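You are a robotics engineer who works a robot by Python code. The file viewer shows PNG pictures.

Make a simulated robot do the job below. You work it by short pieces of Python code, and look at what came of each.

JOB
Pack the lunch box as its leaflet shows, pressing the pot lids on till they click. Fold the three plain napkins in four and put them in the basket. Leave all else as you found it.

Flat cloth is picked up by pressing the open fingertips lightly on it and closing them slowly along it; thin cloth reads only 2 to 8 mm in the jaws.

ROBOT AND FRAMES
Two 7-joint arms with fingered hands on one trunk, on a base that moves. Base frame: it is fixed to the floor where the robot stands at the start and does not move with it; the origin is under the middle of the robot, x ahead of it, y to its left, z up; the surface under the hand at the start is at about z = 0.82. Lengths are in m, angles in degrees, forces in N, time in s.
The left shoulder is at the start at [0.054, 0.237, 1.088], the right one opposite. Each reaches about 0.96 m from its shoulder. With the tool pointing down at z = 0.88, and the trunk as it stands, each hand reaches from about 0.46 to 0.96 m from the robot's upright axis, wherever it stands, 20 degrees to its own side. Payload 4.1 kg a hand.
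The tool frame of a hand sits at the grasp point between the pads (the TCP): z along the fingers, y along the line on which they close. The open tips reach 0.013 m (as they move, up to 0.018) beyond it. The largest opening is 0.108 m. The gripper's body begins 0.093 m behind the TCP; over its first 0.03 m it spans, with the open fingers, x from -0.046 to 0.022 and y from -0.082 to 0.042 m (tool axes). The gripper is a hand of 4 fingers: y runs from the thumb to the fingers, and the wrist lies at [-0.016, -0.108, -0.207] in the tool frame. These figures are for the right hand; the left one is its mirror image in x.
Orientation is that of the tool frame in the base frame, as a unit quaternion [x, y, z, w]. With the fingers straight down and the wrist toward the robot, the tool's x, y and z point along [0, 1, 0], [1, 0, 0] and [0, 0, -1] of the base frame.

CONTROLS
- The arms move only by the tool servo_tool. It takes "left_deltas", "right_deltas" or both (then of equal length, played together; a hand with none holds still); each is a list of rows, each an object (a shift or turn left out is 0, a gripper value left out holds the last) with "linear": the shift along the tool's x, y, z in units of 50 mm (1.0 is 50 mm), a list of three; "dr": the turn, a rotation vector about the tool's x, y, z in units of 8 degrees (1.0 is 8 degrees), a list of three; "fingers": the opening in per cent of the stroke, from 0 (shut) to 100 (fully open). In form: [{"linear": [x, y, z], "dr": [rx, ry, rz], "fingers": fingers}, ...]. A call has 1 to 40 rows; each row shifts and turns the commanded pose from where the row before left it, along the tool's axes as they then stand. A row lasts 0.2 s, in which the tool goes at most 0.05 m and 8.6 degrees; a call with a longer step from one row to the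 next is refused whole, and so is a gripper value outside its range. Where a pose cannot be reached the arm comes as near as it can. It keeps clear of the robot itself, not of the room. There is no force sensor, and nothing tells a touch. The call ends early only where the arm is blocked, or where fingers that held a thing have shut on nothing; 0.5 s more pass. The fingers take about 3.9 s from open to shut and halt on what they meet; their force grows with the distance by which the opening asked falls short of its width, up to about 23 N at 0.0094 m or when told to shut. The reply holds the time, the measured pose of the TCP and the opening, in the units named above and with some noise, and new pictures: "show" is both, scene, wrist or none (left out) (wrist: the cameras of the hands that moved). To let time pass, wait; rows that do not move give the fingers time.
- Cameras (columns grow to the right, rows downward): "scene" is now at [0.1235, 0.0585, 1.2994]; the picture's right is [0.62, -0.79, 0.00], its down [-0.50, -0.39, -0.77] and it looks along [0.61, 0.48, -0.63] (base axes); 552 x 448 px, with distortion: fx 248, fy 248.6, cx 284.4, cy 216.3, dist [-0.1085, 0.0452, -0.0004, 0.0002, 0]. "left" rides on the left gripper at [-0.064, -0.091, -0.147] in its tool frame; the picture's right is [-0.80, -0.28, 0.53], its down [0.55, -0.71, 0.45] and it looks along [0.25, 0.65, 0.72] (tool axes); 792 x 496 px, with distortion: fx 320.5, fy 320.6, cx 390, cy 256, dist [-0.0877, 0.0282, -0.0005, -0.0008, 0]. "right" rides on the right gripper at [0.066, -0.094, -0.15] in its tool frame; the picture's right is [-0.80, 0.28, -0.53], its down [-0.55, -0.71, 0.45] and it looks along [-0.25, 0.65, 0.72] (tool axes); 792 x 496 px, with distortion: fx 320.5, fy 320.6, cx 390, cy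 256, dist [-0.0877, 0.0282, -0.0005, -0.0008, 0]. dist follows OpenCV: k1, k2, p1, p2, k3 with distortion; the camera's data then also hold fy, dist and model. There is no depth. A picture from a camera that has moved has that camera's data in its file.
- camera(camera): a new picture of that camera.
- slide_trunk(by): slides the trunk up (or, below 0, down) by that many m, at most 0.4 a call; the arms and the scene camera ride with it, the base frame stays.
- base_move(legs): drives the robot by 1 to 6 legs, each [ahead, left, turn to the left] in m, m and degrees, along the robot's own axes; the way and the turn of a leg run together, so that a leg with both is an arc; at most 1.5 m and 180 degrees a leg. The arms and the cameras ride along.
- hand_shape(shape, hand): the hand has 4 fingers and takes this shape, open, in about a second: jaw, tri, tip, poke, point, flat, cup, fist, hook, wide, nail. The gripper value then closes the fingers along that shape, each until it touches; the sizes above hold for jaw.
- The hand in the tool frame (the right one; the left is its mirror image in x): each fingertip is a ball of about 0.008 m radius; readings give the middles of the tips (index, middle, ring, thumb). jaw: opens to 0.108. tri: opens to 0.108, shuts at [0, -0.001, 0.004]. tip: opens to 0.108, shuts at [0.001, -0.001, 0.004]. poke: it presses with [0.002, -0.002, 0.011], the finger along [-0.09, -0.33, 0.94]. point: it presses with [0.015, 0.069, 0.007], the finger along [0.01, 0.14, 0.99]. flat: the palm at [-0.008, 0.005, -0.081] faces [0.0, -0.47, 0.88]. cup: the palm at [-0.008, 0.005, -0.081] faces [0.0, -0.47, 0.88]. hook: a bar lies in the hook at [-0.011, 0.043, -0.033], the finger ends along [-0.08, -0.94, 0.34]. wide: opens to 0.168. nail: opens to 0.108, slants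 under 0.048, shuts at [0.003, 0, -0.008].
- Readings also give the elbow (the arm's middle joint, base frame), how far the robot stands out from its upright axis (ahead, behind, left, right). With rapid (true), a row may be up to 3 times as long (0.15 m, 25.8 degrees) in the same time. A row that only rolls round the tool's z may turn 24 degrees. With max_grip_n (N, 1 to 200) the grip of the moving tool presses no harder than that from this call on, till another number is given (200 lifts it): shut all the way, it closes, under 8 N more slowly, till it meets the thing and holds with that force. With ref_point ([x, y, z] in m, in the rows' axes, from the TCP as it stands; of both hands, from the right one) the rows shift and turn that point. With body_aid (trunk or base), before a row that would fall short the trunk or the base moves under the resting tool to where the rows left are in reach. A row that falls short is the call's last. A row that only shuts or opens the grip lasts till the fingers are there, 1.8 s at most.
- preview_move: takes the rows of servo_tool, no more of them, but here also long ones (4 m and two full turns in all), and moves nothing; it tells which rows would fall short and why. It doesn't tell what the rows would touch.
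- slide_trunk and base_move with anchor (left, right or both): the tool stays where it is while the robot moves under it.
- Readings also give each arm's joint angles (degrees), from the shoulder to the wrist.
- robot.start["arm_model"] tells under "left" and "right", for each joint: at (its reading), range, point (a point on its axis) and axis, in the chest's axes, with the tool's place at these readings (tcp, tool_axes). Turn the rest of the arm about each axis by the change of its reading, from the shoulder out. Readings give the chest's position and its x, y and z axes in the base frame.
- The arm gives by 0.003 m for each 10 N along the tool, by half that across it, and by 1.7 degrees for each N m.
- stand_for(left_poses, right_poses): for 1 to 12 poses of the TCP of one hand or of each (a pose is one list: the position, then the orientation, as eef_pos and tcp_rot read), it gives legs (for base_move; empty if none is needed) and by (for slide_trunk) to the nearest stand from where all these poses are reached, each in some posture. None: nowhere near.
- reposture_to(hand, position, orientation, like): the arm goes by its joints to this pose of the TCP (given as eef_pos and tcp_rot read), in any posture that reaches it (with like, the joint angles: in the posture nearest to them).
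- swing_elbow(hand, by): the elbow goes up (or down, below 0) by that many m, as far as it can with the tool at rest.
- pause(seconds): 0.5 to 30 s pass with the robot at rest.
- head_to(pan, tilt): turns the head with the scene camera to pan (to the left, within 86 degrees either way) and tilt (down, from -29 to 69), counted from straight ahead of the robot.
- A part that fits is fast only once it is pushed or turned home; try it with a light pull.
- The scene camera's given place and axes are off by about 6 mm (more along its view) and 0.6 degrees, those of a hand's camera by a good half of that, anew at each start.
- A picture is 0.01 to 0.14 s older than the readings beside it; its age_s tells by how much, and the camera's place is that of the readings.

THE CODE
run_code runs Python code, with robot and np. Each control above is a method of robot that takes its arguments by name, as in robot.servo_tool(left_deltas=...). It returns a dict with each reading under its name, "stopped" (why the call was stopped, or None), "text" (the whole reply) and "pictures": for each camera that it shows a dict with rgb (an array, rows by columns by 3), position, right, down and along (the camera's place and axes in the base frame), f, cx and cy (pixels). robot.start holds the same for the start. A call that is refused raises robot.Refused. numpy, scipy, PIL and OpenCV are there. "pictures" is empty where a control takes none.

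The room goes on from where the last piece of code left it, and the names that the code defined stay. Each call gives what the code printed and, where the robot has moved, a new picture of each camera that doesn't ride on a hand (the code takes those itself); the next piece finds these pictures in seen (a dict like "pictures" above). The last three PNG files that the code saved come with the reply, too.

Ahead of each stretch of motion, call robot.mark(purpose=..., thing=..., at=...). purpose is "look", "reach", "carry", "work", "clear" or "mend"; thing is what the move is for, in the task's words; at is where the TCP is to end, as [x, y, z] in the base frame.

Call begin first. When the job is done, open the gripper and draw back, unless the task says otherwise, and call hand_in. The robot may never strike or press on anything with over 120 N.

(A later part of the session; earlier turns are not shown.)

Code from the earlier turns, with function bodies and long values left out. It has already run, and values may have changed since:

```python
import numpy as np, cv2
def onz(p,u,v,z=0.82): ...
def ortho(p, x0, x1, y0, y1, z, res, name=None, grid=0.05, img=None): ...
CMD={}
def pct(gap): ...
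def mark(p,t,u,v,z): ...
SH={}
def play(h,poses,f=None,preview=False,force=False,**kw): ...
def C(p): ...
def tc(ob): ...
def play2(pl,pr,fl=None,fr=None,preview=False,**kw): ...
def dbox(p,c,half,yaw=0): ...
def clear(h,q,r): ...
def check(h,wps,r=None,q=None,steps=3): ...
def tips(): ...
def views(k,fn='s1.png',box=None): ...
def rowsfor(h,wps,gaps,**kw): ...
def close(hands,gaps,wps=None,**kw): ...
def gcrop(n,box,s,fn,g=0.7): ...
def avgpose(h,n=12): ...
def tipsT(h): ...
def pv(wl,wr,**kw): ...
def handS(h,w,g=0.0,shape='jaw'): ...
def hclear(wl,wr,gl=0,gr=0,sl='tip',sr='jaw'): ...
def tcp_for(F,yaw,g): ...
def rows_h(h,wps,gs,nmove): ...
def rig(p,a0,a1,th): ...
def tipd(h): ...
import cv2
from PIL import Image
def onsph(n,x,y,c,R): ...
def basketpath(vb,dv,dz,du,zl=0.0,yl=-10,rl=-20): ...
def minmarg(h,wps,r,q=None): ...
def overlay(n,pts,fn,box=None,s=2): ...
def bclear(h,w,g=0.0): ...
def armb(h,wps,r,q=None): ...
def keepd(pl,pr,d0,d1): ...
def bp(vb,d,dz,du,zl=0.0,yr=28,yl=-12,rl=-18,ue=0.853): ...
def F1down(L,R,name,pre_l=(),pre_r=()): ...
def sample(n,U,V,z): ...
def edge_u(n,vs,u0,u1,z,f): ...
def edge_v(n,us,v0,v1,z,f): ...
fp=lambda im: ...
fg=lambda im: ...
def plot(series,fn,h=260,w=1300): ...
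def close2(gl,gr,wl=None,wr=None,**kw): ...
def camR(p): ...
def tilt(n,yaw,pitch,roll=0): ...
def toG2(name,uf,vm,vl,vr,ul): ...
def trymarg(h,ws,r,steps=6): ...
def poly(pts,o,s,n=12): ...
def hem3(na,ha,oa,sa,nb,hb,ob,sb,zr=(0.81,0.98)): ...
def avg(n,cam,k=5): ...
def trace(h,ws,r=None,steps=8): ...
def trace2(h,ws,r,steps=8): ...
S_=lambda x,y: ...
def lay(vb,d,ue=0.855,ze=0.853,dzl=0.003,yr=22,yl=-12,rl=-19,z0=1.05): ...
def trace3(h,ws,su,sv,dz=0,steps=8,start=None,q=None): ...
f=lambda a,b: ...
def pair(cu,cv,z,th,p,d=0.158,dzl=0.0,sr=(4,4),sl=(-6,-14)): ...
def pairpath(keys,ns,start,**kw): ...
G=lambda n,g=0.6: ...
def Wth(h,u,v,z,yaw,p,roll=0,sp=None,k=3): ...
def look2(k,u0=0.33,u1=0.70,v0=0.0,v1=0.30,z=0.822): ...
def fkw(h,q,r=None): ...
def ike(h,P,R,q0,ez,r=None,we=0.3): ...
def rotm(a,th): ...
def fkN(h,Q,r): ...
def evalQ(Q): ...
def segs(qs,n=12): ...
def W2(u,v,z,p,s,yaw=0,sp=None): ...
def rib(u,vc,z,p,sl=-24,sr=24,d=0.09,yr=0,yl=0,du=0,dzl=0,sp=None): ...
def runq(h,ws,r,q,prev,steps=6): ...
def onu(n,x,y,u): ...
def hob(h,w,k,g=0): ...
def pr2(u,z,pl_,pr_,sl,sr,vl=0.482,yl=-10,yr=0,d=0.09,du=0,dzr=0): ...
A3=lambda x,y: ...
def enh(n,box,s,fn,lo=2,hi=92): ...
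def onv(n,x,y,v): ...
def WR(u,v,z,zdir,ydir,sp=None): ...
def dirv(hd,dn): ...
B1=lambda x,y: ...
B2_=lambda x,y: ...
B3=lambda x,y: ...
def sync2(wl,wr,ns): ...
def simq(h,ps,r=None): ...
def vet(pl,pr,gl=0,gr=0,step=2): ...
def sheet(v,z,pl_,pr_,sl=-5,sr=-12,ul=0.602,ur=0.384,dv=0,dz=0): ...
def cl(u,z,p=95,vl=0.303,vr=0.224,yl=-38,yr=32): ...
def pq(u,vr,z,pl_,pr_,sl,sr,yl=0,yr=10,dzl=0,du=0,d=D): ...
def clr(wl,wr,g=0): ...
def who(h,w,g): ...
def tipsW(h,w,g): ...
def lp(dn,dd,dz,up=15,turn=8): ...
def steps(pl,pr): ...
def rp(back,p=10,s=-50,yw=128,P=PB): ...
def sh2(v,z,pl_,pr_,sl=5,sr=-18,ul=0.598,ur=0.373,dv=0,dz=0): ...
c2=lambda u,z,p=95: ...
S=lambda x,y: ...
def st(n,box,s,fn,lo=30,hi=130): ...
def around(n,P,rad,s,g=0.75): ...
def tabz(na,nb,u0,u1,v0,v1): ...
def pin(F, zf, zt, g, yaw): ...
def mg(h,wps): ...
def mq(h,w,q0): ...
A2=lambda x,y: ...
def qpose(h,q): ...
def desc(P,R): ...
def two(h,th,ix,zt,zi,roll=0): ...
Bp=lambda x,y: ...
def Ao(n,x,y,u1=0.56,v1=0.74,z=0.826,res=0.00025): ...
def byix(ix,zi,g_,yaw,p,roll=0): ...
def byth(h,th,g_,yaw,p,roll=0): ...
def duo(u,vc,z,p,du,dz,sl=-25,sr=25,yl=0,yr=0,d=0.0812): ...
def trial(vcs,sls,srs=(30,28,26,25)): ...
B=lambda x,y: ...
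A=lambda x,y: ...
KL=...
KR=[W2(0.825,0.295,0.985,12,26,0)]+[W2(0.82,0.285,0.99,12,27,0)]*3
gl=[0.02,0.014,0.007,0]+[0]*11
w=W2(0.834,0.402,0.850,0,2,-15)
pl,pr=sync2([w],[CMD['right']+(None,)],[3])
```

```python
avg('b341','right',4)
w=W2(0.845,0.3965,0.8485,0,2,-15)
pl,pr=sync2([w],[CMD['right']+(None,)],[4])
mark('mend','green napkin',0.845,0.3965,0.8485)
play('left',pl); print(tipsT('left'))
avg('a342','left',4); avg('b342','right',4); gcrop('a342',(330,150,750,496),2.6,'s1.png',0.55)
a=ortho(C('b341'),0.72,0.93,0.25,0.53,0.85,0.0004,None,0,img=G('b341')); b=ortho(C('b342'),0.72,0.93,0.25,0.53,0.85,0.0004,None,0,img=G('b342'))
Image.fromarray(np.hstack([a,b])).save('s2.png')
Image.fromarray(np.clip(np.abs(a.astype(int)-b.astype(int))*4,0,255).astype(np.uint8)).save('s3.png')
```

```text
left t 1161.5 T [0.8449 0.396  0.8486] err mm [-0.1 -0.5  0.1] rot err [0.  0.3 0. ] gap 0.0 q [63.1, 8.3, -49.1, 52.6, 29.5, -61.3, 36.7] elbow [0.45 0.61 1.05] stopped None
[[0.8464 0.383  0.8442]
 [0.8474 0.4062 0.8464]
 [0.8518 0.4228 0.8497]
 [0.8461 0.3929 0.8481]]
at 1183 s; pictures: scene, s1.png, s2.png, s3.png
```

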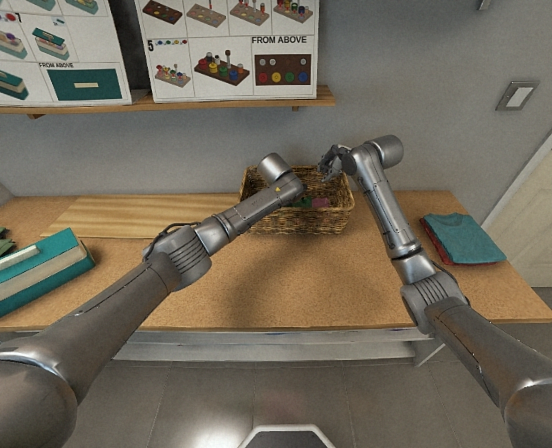

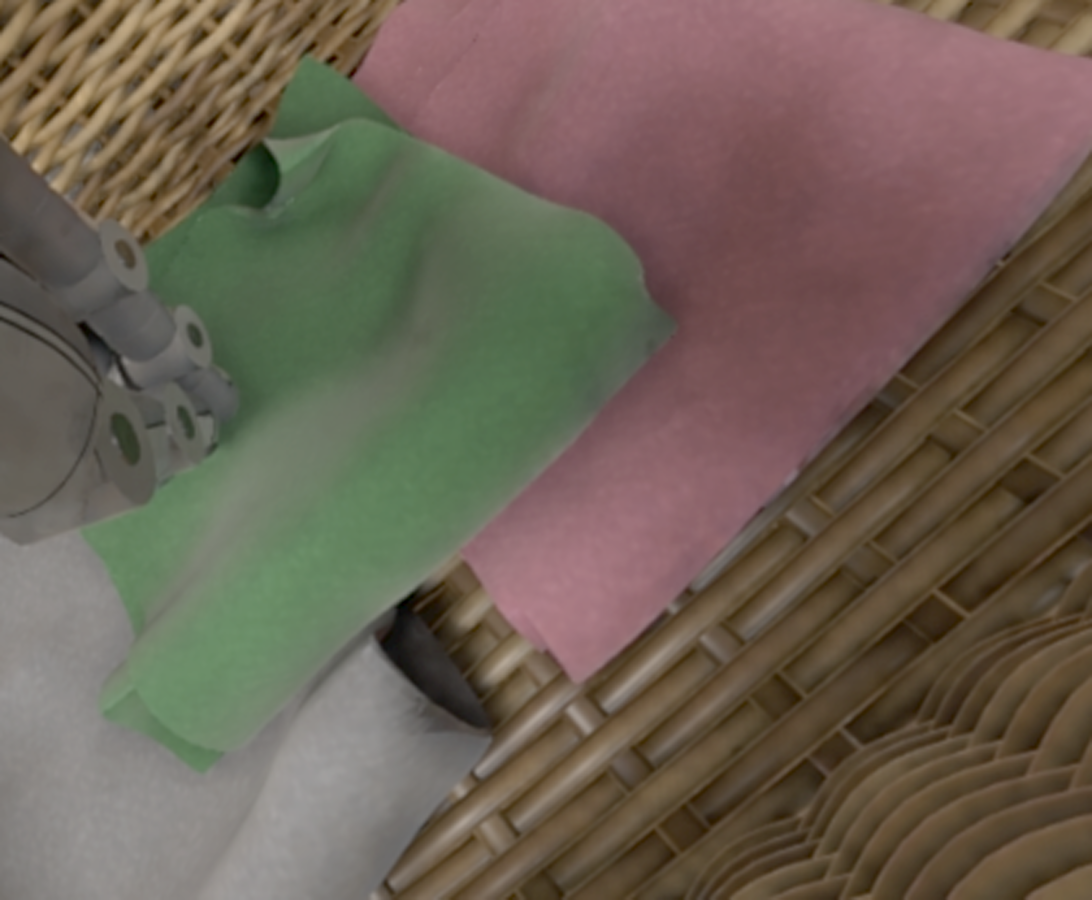

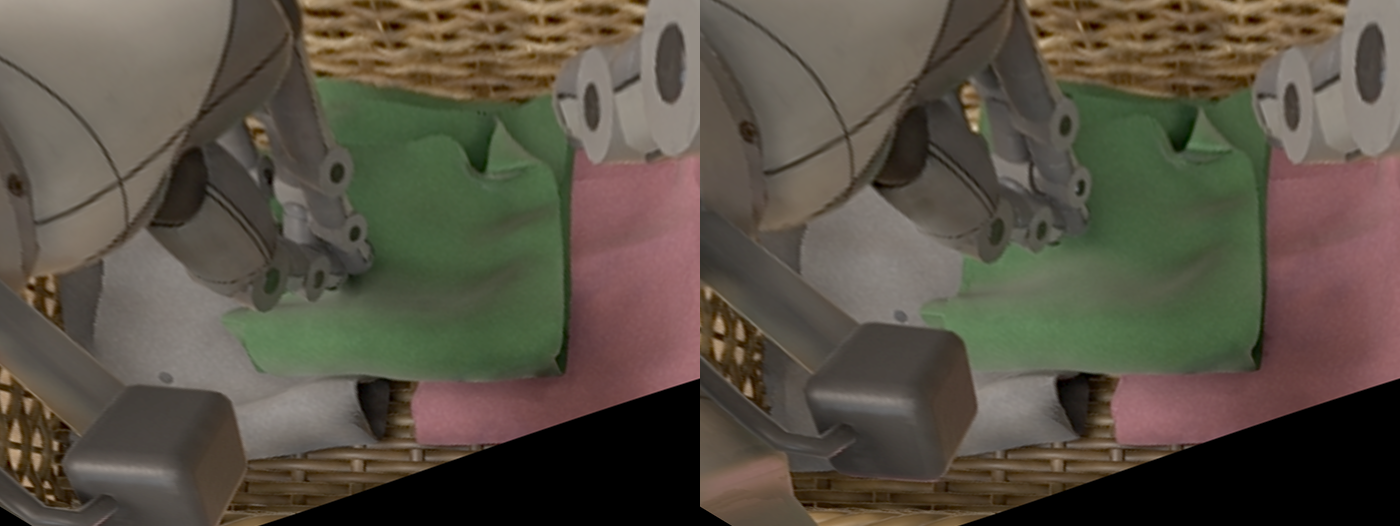

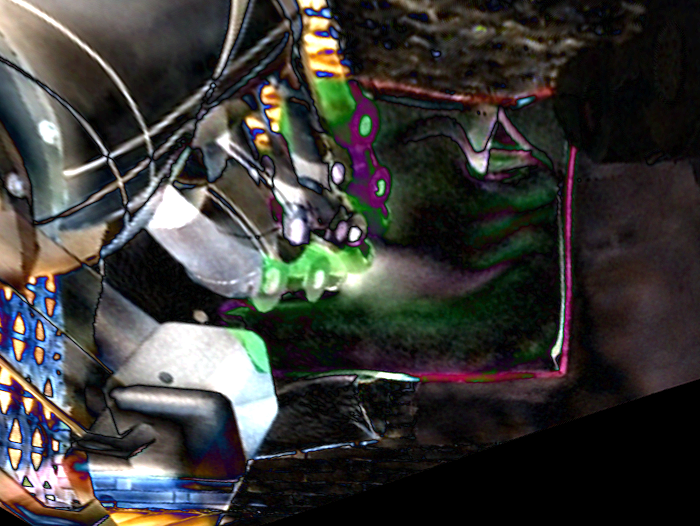

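```python
KL=[W2(0.852,0.389,0.8485,0,2,-15),W2(0.852,0.389,0.862,0,1,-15),W2(0.85,0.405,0.915,5,-10,-10),W2(0.825,0.455,0.985,11,-23,0)]
KR=[CMD['right']+(None,)]*4
pl,pr=sync2(KL,KR,[3,2,3,5]); gl=[0]*5+[0.005,0.012,0.018,0.024,0.03,0.035,0.04,0.04]
print(steps(pl,pr)); aa,ob=vet(pl,pr,0.018,0.026,1)
assert ob['basket']>0.01 and aa>0.02
mark('mend','green napkin',0.852,0.389,0.8485)
play('left',pl,[pct(x) for x in gl])
avg('a343','left',4); avg('b343','right',4)
gcrop('b343',(60,200,480,496),2.8,'s3.png',0.55)
gcrop('a343',(330,200,750,496),2.8,'s1.png',0.55)
b=ortho(C('b343'),0.72,0.93,0.2,0.55,0.852,0.0004,'s2.png',0.05,img=G('b343'))
```

```text
[(np.float64(0.021), np.float64(4.3)), (np.float64(0.0), np.float64(0.0))]
marg 30 39 err 0.0 0.0 arm-arm 0.052 {'table': 0.018, 'shelf': 0.047, 'basket': 0.01} d 0.143 0.18 qL [ 51.  21. -32.  87.  26. -67.  54.] qR [ 44.  16. -12.  90.  28. -71.  35.]
left t 1187.3 T [0.8253 0.4546 0.9853] err mm [ 0.3 -0.4  0.3] rot err [0.1 0.3 0. ] gap 0.0366 q [51.4, 21.0, -32.7, 87.0, 26.2, -66.8, 54.9] elbow [0.42 0.72 1.01] stopped None
at 1187 s; pictures: scene, s3.png, s1.png, s2.png
```

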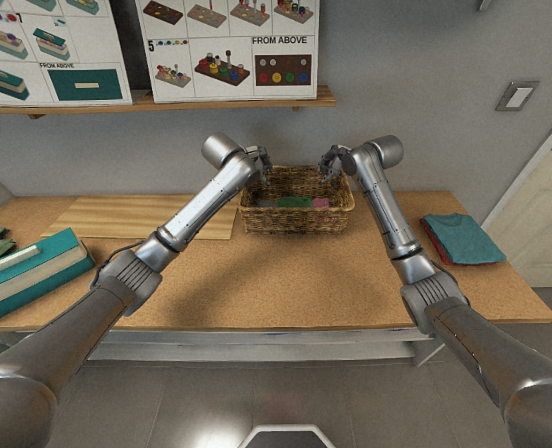

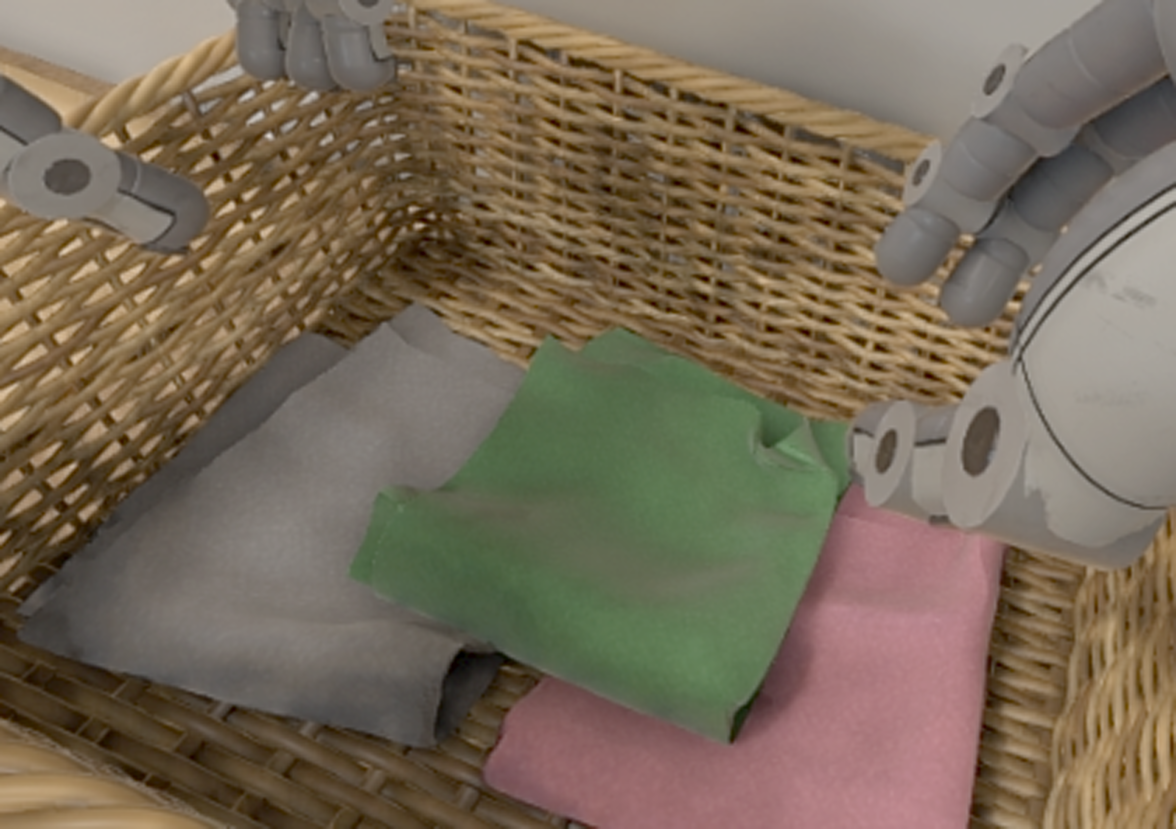

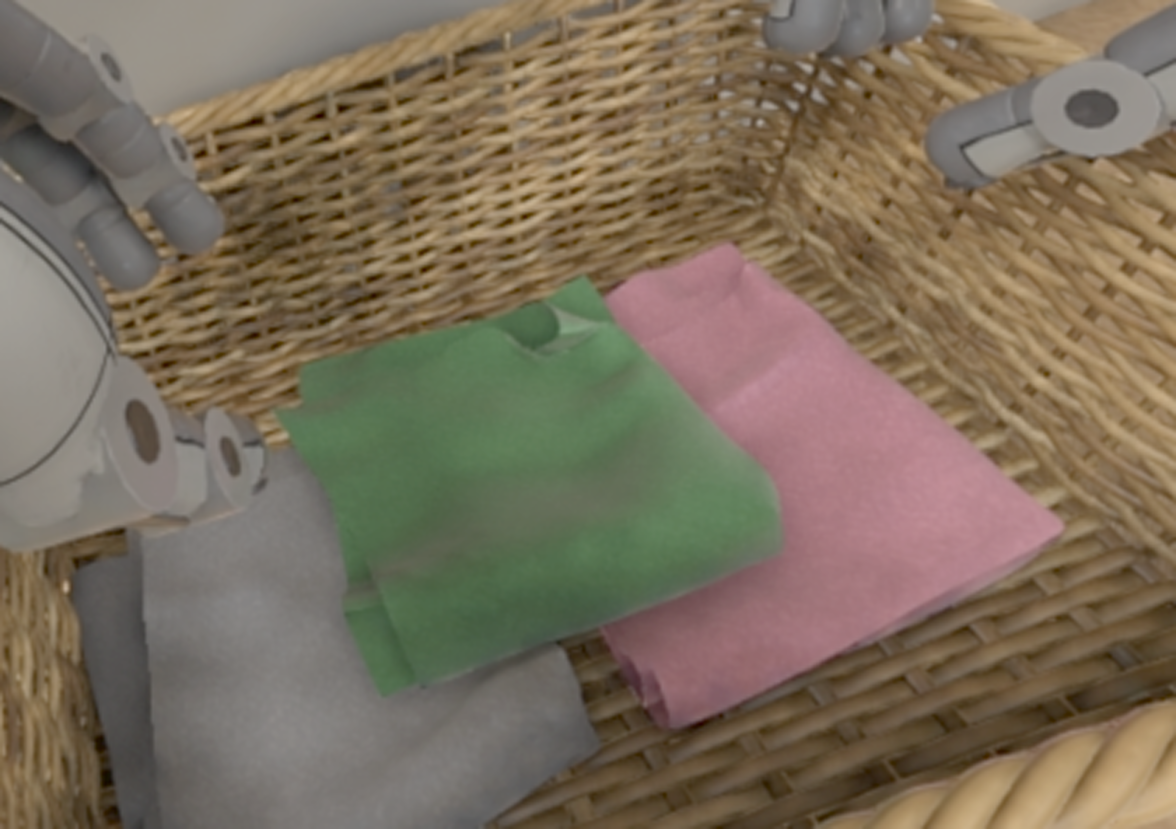

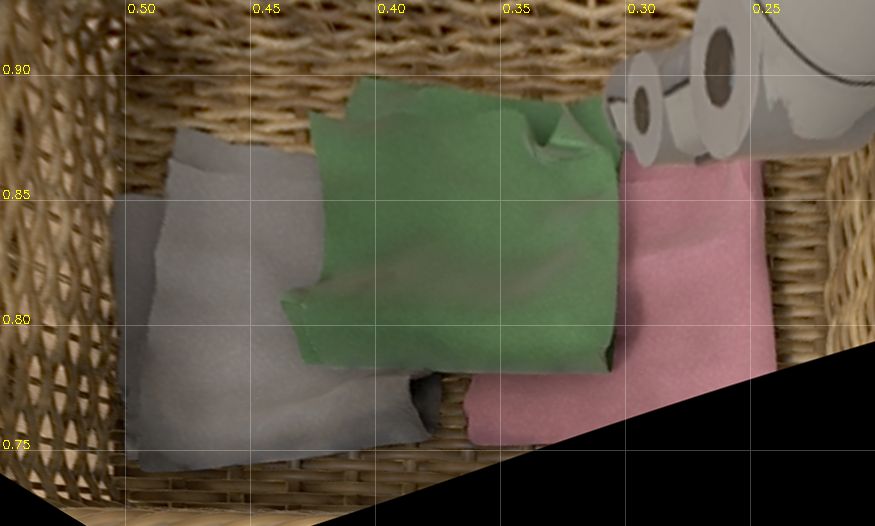

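```python
B=lambda x,y:('b343',60+x/2.8,200+y/2.8); A=lambda x,y:('a343',330+x/2.8,200+y/2.8)
for nm,a,b in [('gOB',(275,412),(550,336)),('gOT',(303,366),(618,327)),('grey3',(75,573),(305,332))]:
    print(nm,end=' '); tc([A(*a),B(*b)])
for nm,p,z in [('grey top',(385,321),0.847),('grey 2',(416,303),0.838),('top hem',(480,385),0.843),('2 hem',(490,350),0.837)]: print(nm,onz(C('b343'),*B(*p)[1:],z).round(3))
for u,p,s,yaw,g_ in ((0.856,0,0,-10,0.012),(0.858,4,0,-10,0.012),(0.858,2,0,0,0.012),(0.86,6,0,-10,0.004),(0.856,-2,0,-20,0.012)):
    out=[]
    for du,v in ((0,0.452),(-0.008,0.472)):
        w=W2(u+du,v,0.846,p,s,yaw); out.append(who('left',w,g_)[:3])
    print((u,p,s,yaw,g_),out,tipsW('left',W2(u,0.452,0.846,p,s,yaw),g_).round(3).tolist())
```

```text
gOB [0.8928 0.4309 0.8408] [array([0.1, 0.2]), array([ 0.1, -0.2])]
gOT [0.9126 0.4131 0.8339] [array([0.1, 0.4]), array([ 0.2, -0.4])]
grey3 [0.8612 0.5169 0.8355] [array([0.2, 0.7]), array([ 0.3, -0.5])]
grey top [0.87  0.486 0.847]
grey 2 [0.888 0.488 0.838]
top hem [0.861 0.439 0.843]
2 hem [0.88  0.449 0.837]
(0.856, 0, 0, -10, 0.012) [(0.009, 22, [0.93, 0.48, 0.87]), (0.015, 23, [0.88, 0.53, 0.84])] [[0.868, 0.441, 0.842], [0.872, 0.459, 0.842], [0.875, 0.477, 0.846], [0.841, 0.454, 0.843]]
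(0.858, 4, 0, -10, 0.012) [(0.01, 22, [0.93, 0.48, 0.87]), (0.015, 23, [0.88, 0.53, 0.85])] [[0.87, 0.441, 0.843], [0.874, 0.459, 0.843], [0.877, 0.477, 0.847], [0.843, 0.454, 0.842]]
(0.858, 2, 0, 0, 0.012) [(0.014, 22, [0.93, 0.49, 0.87]), (0.008, 22, [0.89, 0.53, 0.87])] [[0.872, 0.443, 0.842], [0.872, 0.462, 0.842], [0.872, 0.48, 0.846], [0.843, 0.452, 0.842]]
(0.86, 6, 0, -10, 0.004) [(0.012, 22, [0.93, 0.48, 0.87]), (0.014, 23, [0.88, 0.53, 0.85])] [[0.869, 0.441, 0.843], [0.872, 0.46, 0.843], [0.875, 0.478, 0.847], [0.849, 0.453, 0.842]]
(0.856, -2, 0, -20, 0.012) [(0.004, 22, [0.93, 0.47, 0.87]), (0.011, 22, [0.93, 0.49, 0.87])] [[0.866, 0.439, 0.842], [0.872, 0.457, 0.842], [0.879, 0.474, 0.846], [0.842, 0.457, 0.844]]
at 1187 s; pictures: none, as the robot has not moved
```

```python
KL=[W2(0.85,0.452,0.92,3,-9,-3),W2(0.855,0.451,0.866,-2,0,-4),W2(0.855,0.451,0.8432,-2,0,-4),W2(0.847,0.468,0.8432,-2,0,-6),W2(0.847,0.468,0.858,-1,0,-6),W2(0.842,0.462,0.92,4,-8,-4),W2(0.822,0.462,0.99,11,-23,0)]
ns=[4,4,4,5,2,3,4]
pl,pr=sync2(KL,[CMD['right']+(None,)]*7,ns)
gl=[0.032,0.027,0.022,0.017]+[0.013]*15+[0.018,0.023,0.028,0.033,0.037,0.041,0.045]
print(len(pl),len(gl),steps(pl,pr)); aa,ob=vet(pl,pr,0.013,0.026,1)
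print([who('left',p,g_)[0] for p,g_ in zip(pl,gl)])
assert ob['basket']>0.009 and aa>0.02
mark('mend','grey napkin',0.847,0.468,0.8432)
play('left',pl,[pct(x) for x in gl])
avg('a344','left',4); avg('b344','right',4)
gcrop('b344',(60,200,480,496),2.8,'s3.png',0.55)
gcrop('a344',(330,200,750,496),2.8,'s1.png',0.55)
b=ortho(C('b344'),0.72,0.93,0.2,0.55,0.842,0.0004,'s2.png',0.05,img=G('b344'))
```

```text
26 26 [(np.float64(0.024), np.float64(4.1)), (np.float64(0.0), np.float64(0.0))]
marg 34 39 err 0.0 0.0 arm-arm 0.082 {'table': 0.012, 'shelf': 0.042, 'basket': 0.011} d 0.171 0.236 qL [ 51.  22. -32.  88.  27. -67.  54.] qR [ 44.  16. -11.  90.  28. -71.  35.]
[0.048, 0.041, 0.034, 0.029, 0.025, 0.021, 0.017, 0.015, 0.013, 0.013, 0.011, 0.011, 0.012, 0.013, 0.016, 0.017, 0.015, 0.016, 0.018, 0.02, 0.025, 0.028, 0.032, 0.039, 0.045, 0.053]
left t 1192.9 T [0.8215 0.4622 0.9908] err mm [-0.5  0.2  0.8] rot err [-0.1  0.1 -0.4] gap 0.0426 q [51.3, 22.3, -32.4, 88.6, 27.5, -67.4, 54.7] elbow [0.42 0.73 1.01] stopped None
at 1193 s; pictures: scene, s3.png, s1.png, s2.png
```

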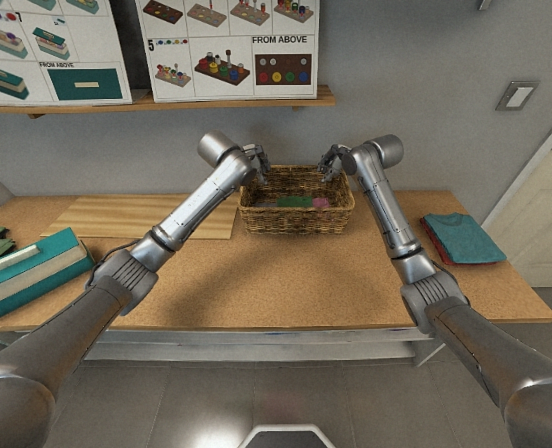

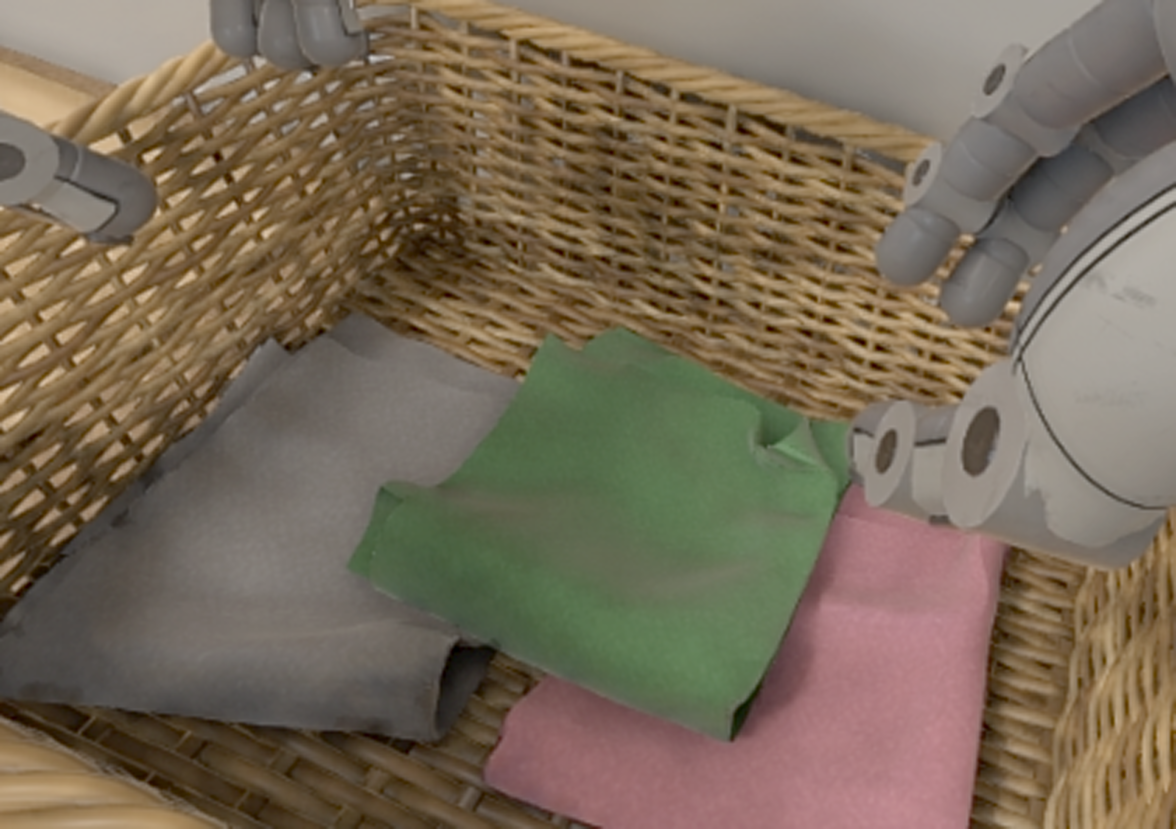

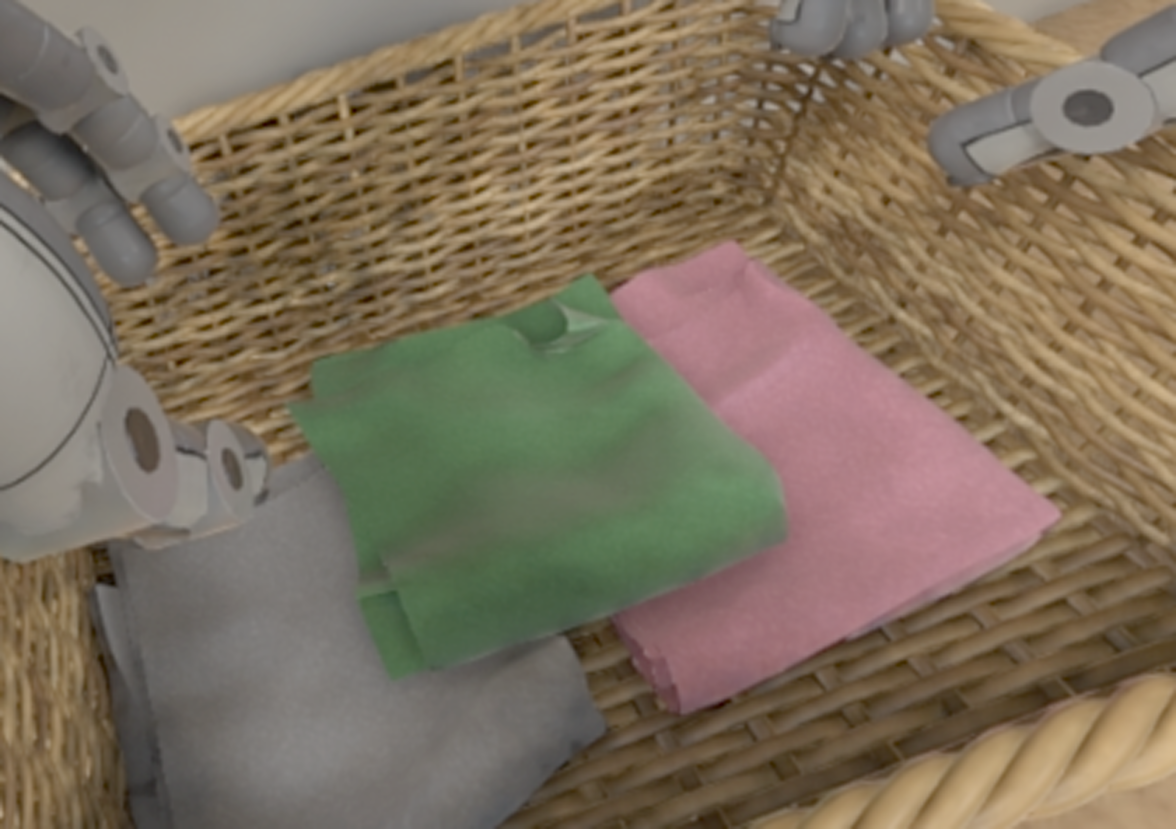

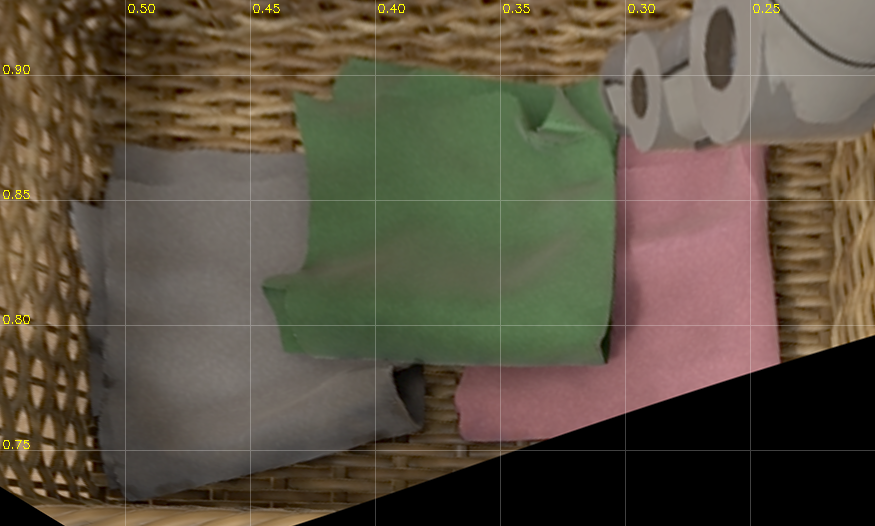

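```python
KL=[W2(0.755,0.50,1.03,22,-20,0),W2(0.63,0.60,1.05,38,-12,0)]
KR=[W2(0.755,0.26,1.03,22,22,0),W2(0.63,0.20,1.05,38,12,0)]
pl,pr=sync2(KL,KR,[5,7]); print(steps(pl,pr))
gl=np.linspace(0.048,0.108,12); gr=np.linspace(0.032,0.108,12)
aa,ob=vet(pl,pr,0.108,0.108,1)
play2(pl,pr,[min(100,pct(x)) for x in gl],[min(100,pct(x)) for x in gr],preview=True)
assert aa>0.03 and ob['basket']>0.01 and ob['shelf']>0.02
mark('clear','basket',0.63,0.40,1.05)
play2(pl,pr,[min(100,pct(x)) for x in gl],[min(100,pct(x)) for x in gr])
views(345,'s1.png')
avg('s345','scene',4); gcrop('s345',(0,120,552,350),2.6,'s2.png',0.8)
print([k for k in SH if k[0]=='s'][:12])
```

```text
[(np.float64(0.027), np.float64(2.6)), (np.float64(0.023), np.float64(2.7))]
marg 7 7 err 0.0 0.0 arm-arm 0.145 {'table': 0.069, 'shelf': 0.078, 'basket': 0.038} d 0.186 0.4 qL [ 21.  38. -28. 137.  -2. -70.  57.] qR [ 18.  22. -13. 137.   4. -73.  34.]
['every row is in reach', 'left fingertips at the last pose, as now bent (base frame): [[0.551, 0.689, 1.067], [0.551, 0.707, 1.064], [0.548, 0.726, 1.064], [0.504, 0.693, 1.029]]']
left t 1196.4 T [0.6301 0.6006 1.0504] err mm [0.1 0.6 0.4] rot err [-0.   0.2 -0.2] gap 0.1027 q [22.0, 39.0, -28.8, 136.7, -2.0, -70.7, 57.4] elbow [0.26 0.87 0.94] stopped None
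right t 1196.4 T [0.63   0.1993 1.0501] err mm [-0.  -0.7  0.1] rot err [-0.1  0.2 -0.1] gap 0.1058 q [17.4, 22.7, -13.4, 137.1, 4.1, -73.2, 34.2] elbow [0.24 0.04 0.88] stopped None
['s3', 's4', 's5', 's6', 's7', 's8', 's9', 's10', 's11', 's12', 'st32', 'st33']
at 1196 s; pictures: scene, s1.png, s2.png
```

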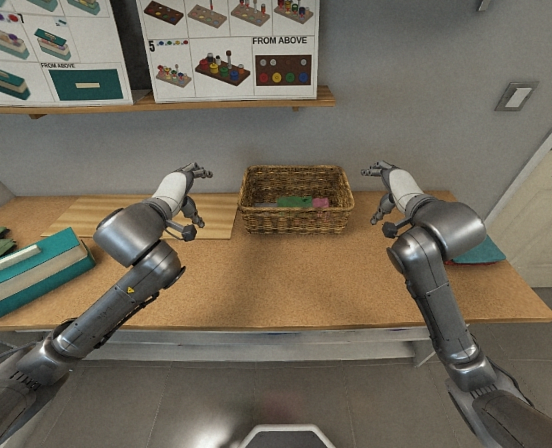

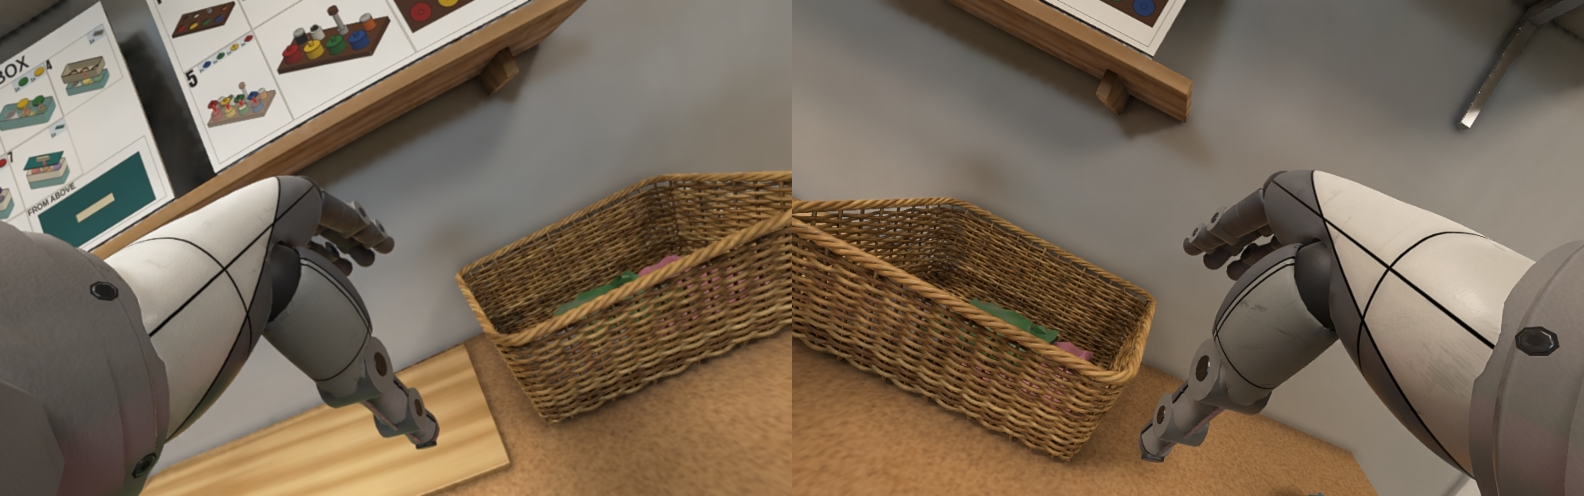

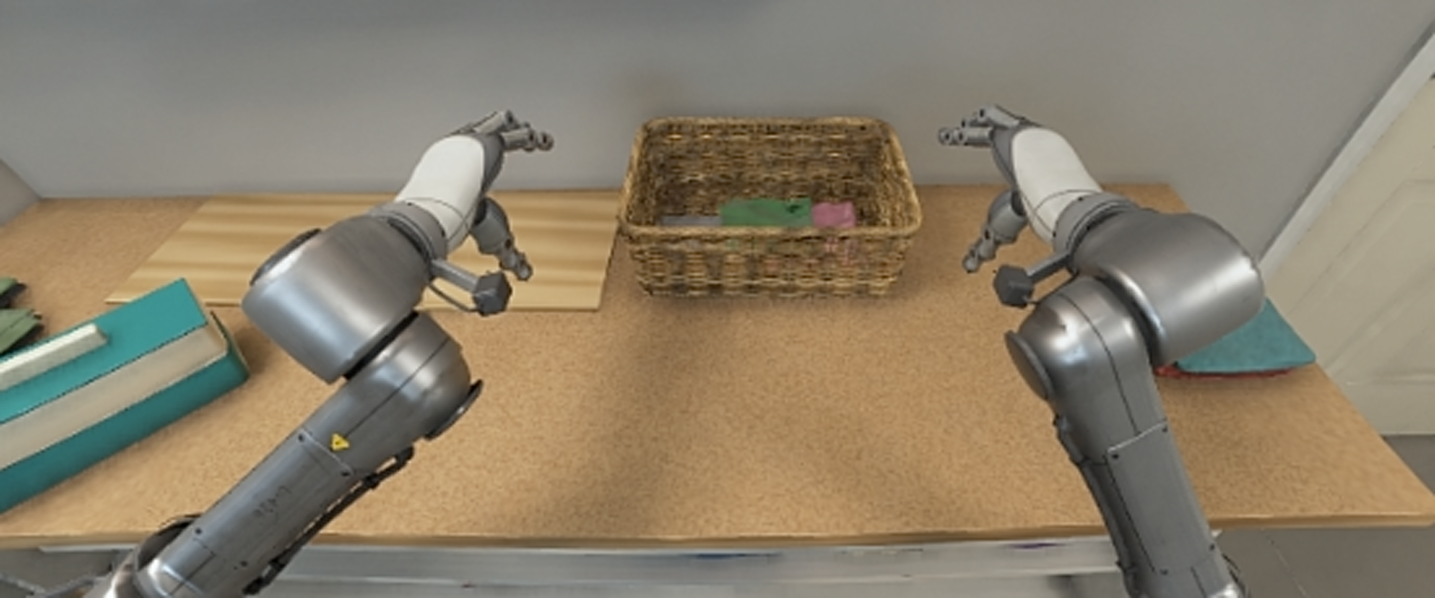

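```python
s0=robot.start['pictures']['scene']['rgb']
Image.fromarray(np.hstack([cv2.resize(s0,None,fx=1.4,fy=1.4),cv2.resize(SH['s334']['rgb'],None,fx=1.4,fy=1.4)])).save('s1.png')
a=ortho(C('s3'),0.38,0.98,-0.35,1.6,0.82,0.0015,None,0); b=ortho(C('s334'),0.38,0.98,-0.35,1.6,0.82,0.0015,None,0); c=ortho(C('s345'),0.38,0.98,-0.35,1.6,0.82,0.0015,None,0)
Image.fromarray(np.vstack([a,b,c])).save('s2.png')
```

```text
at 1196 s; pictures: s1.png, s2.png
```

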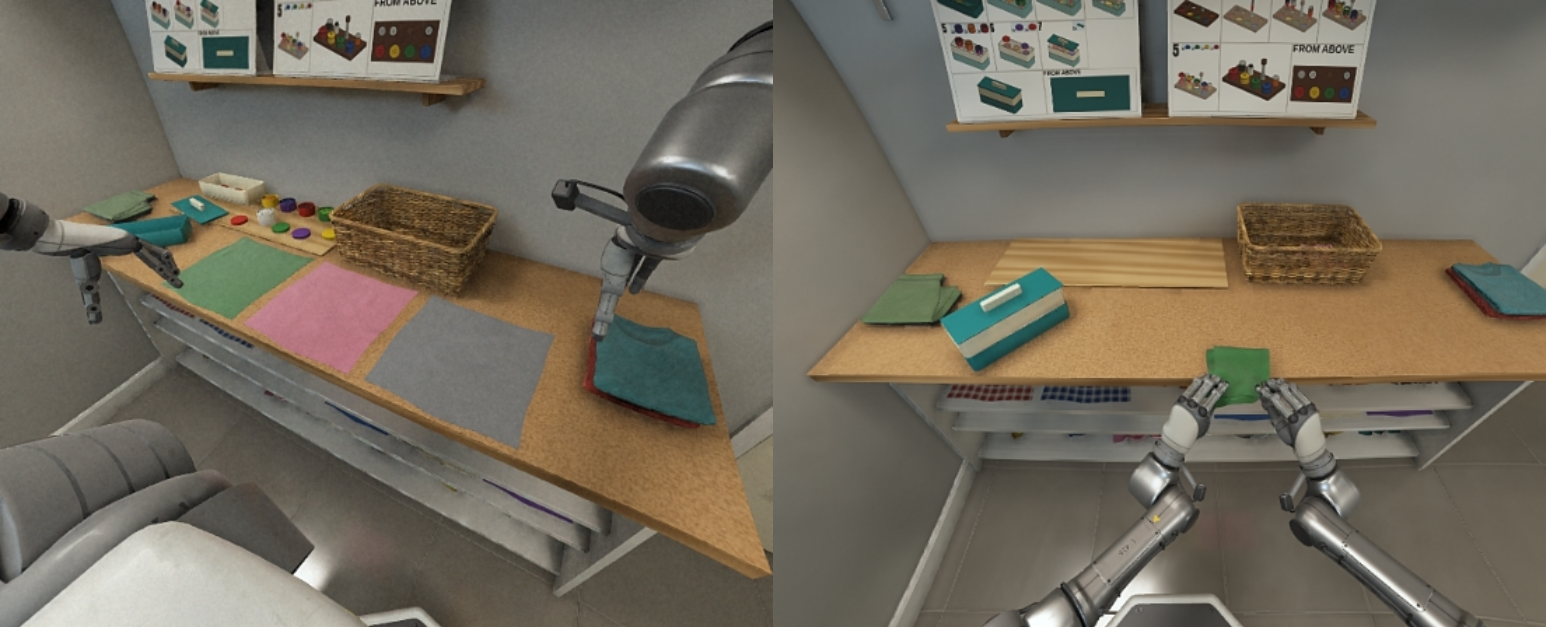

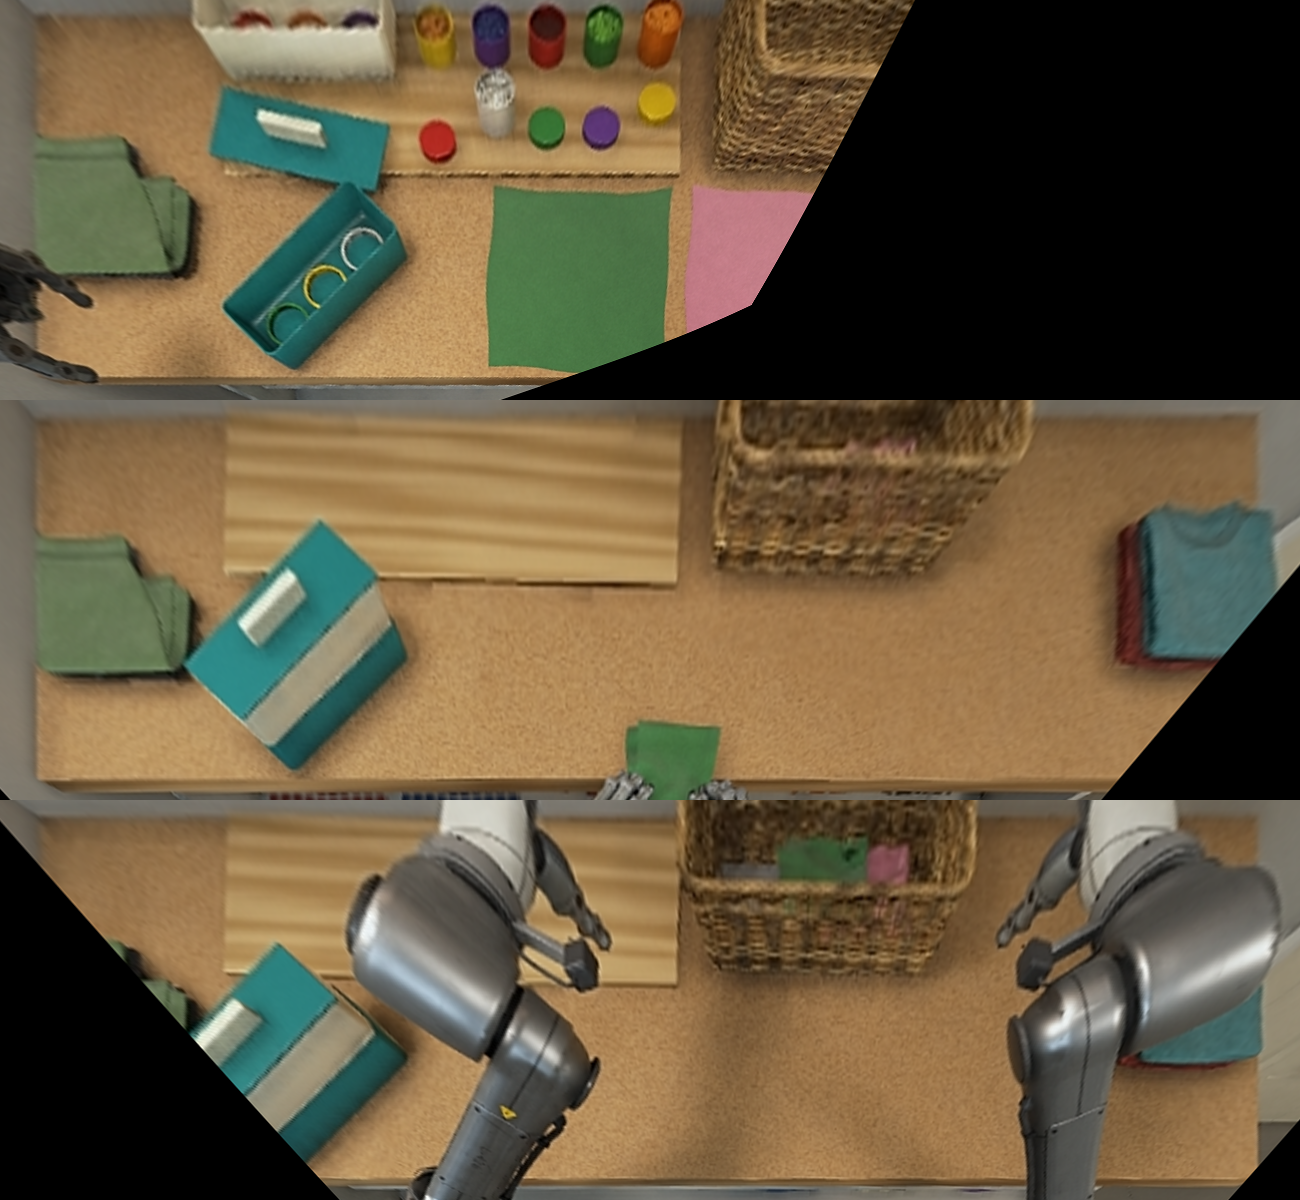

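Request:
hand_in()

```text
Handed in.
```

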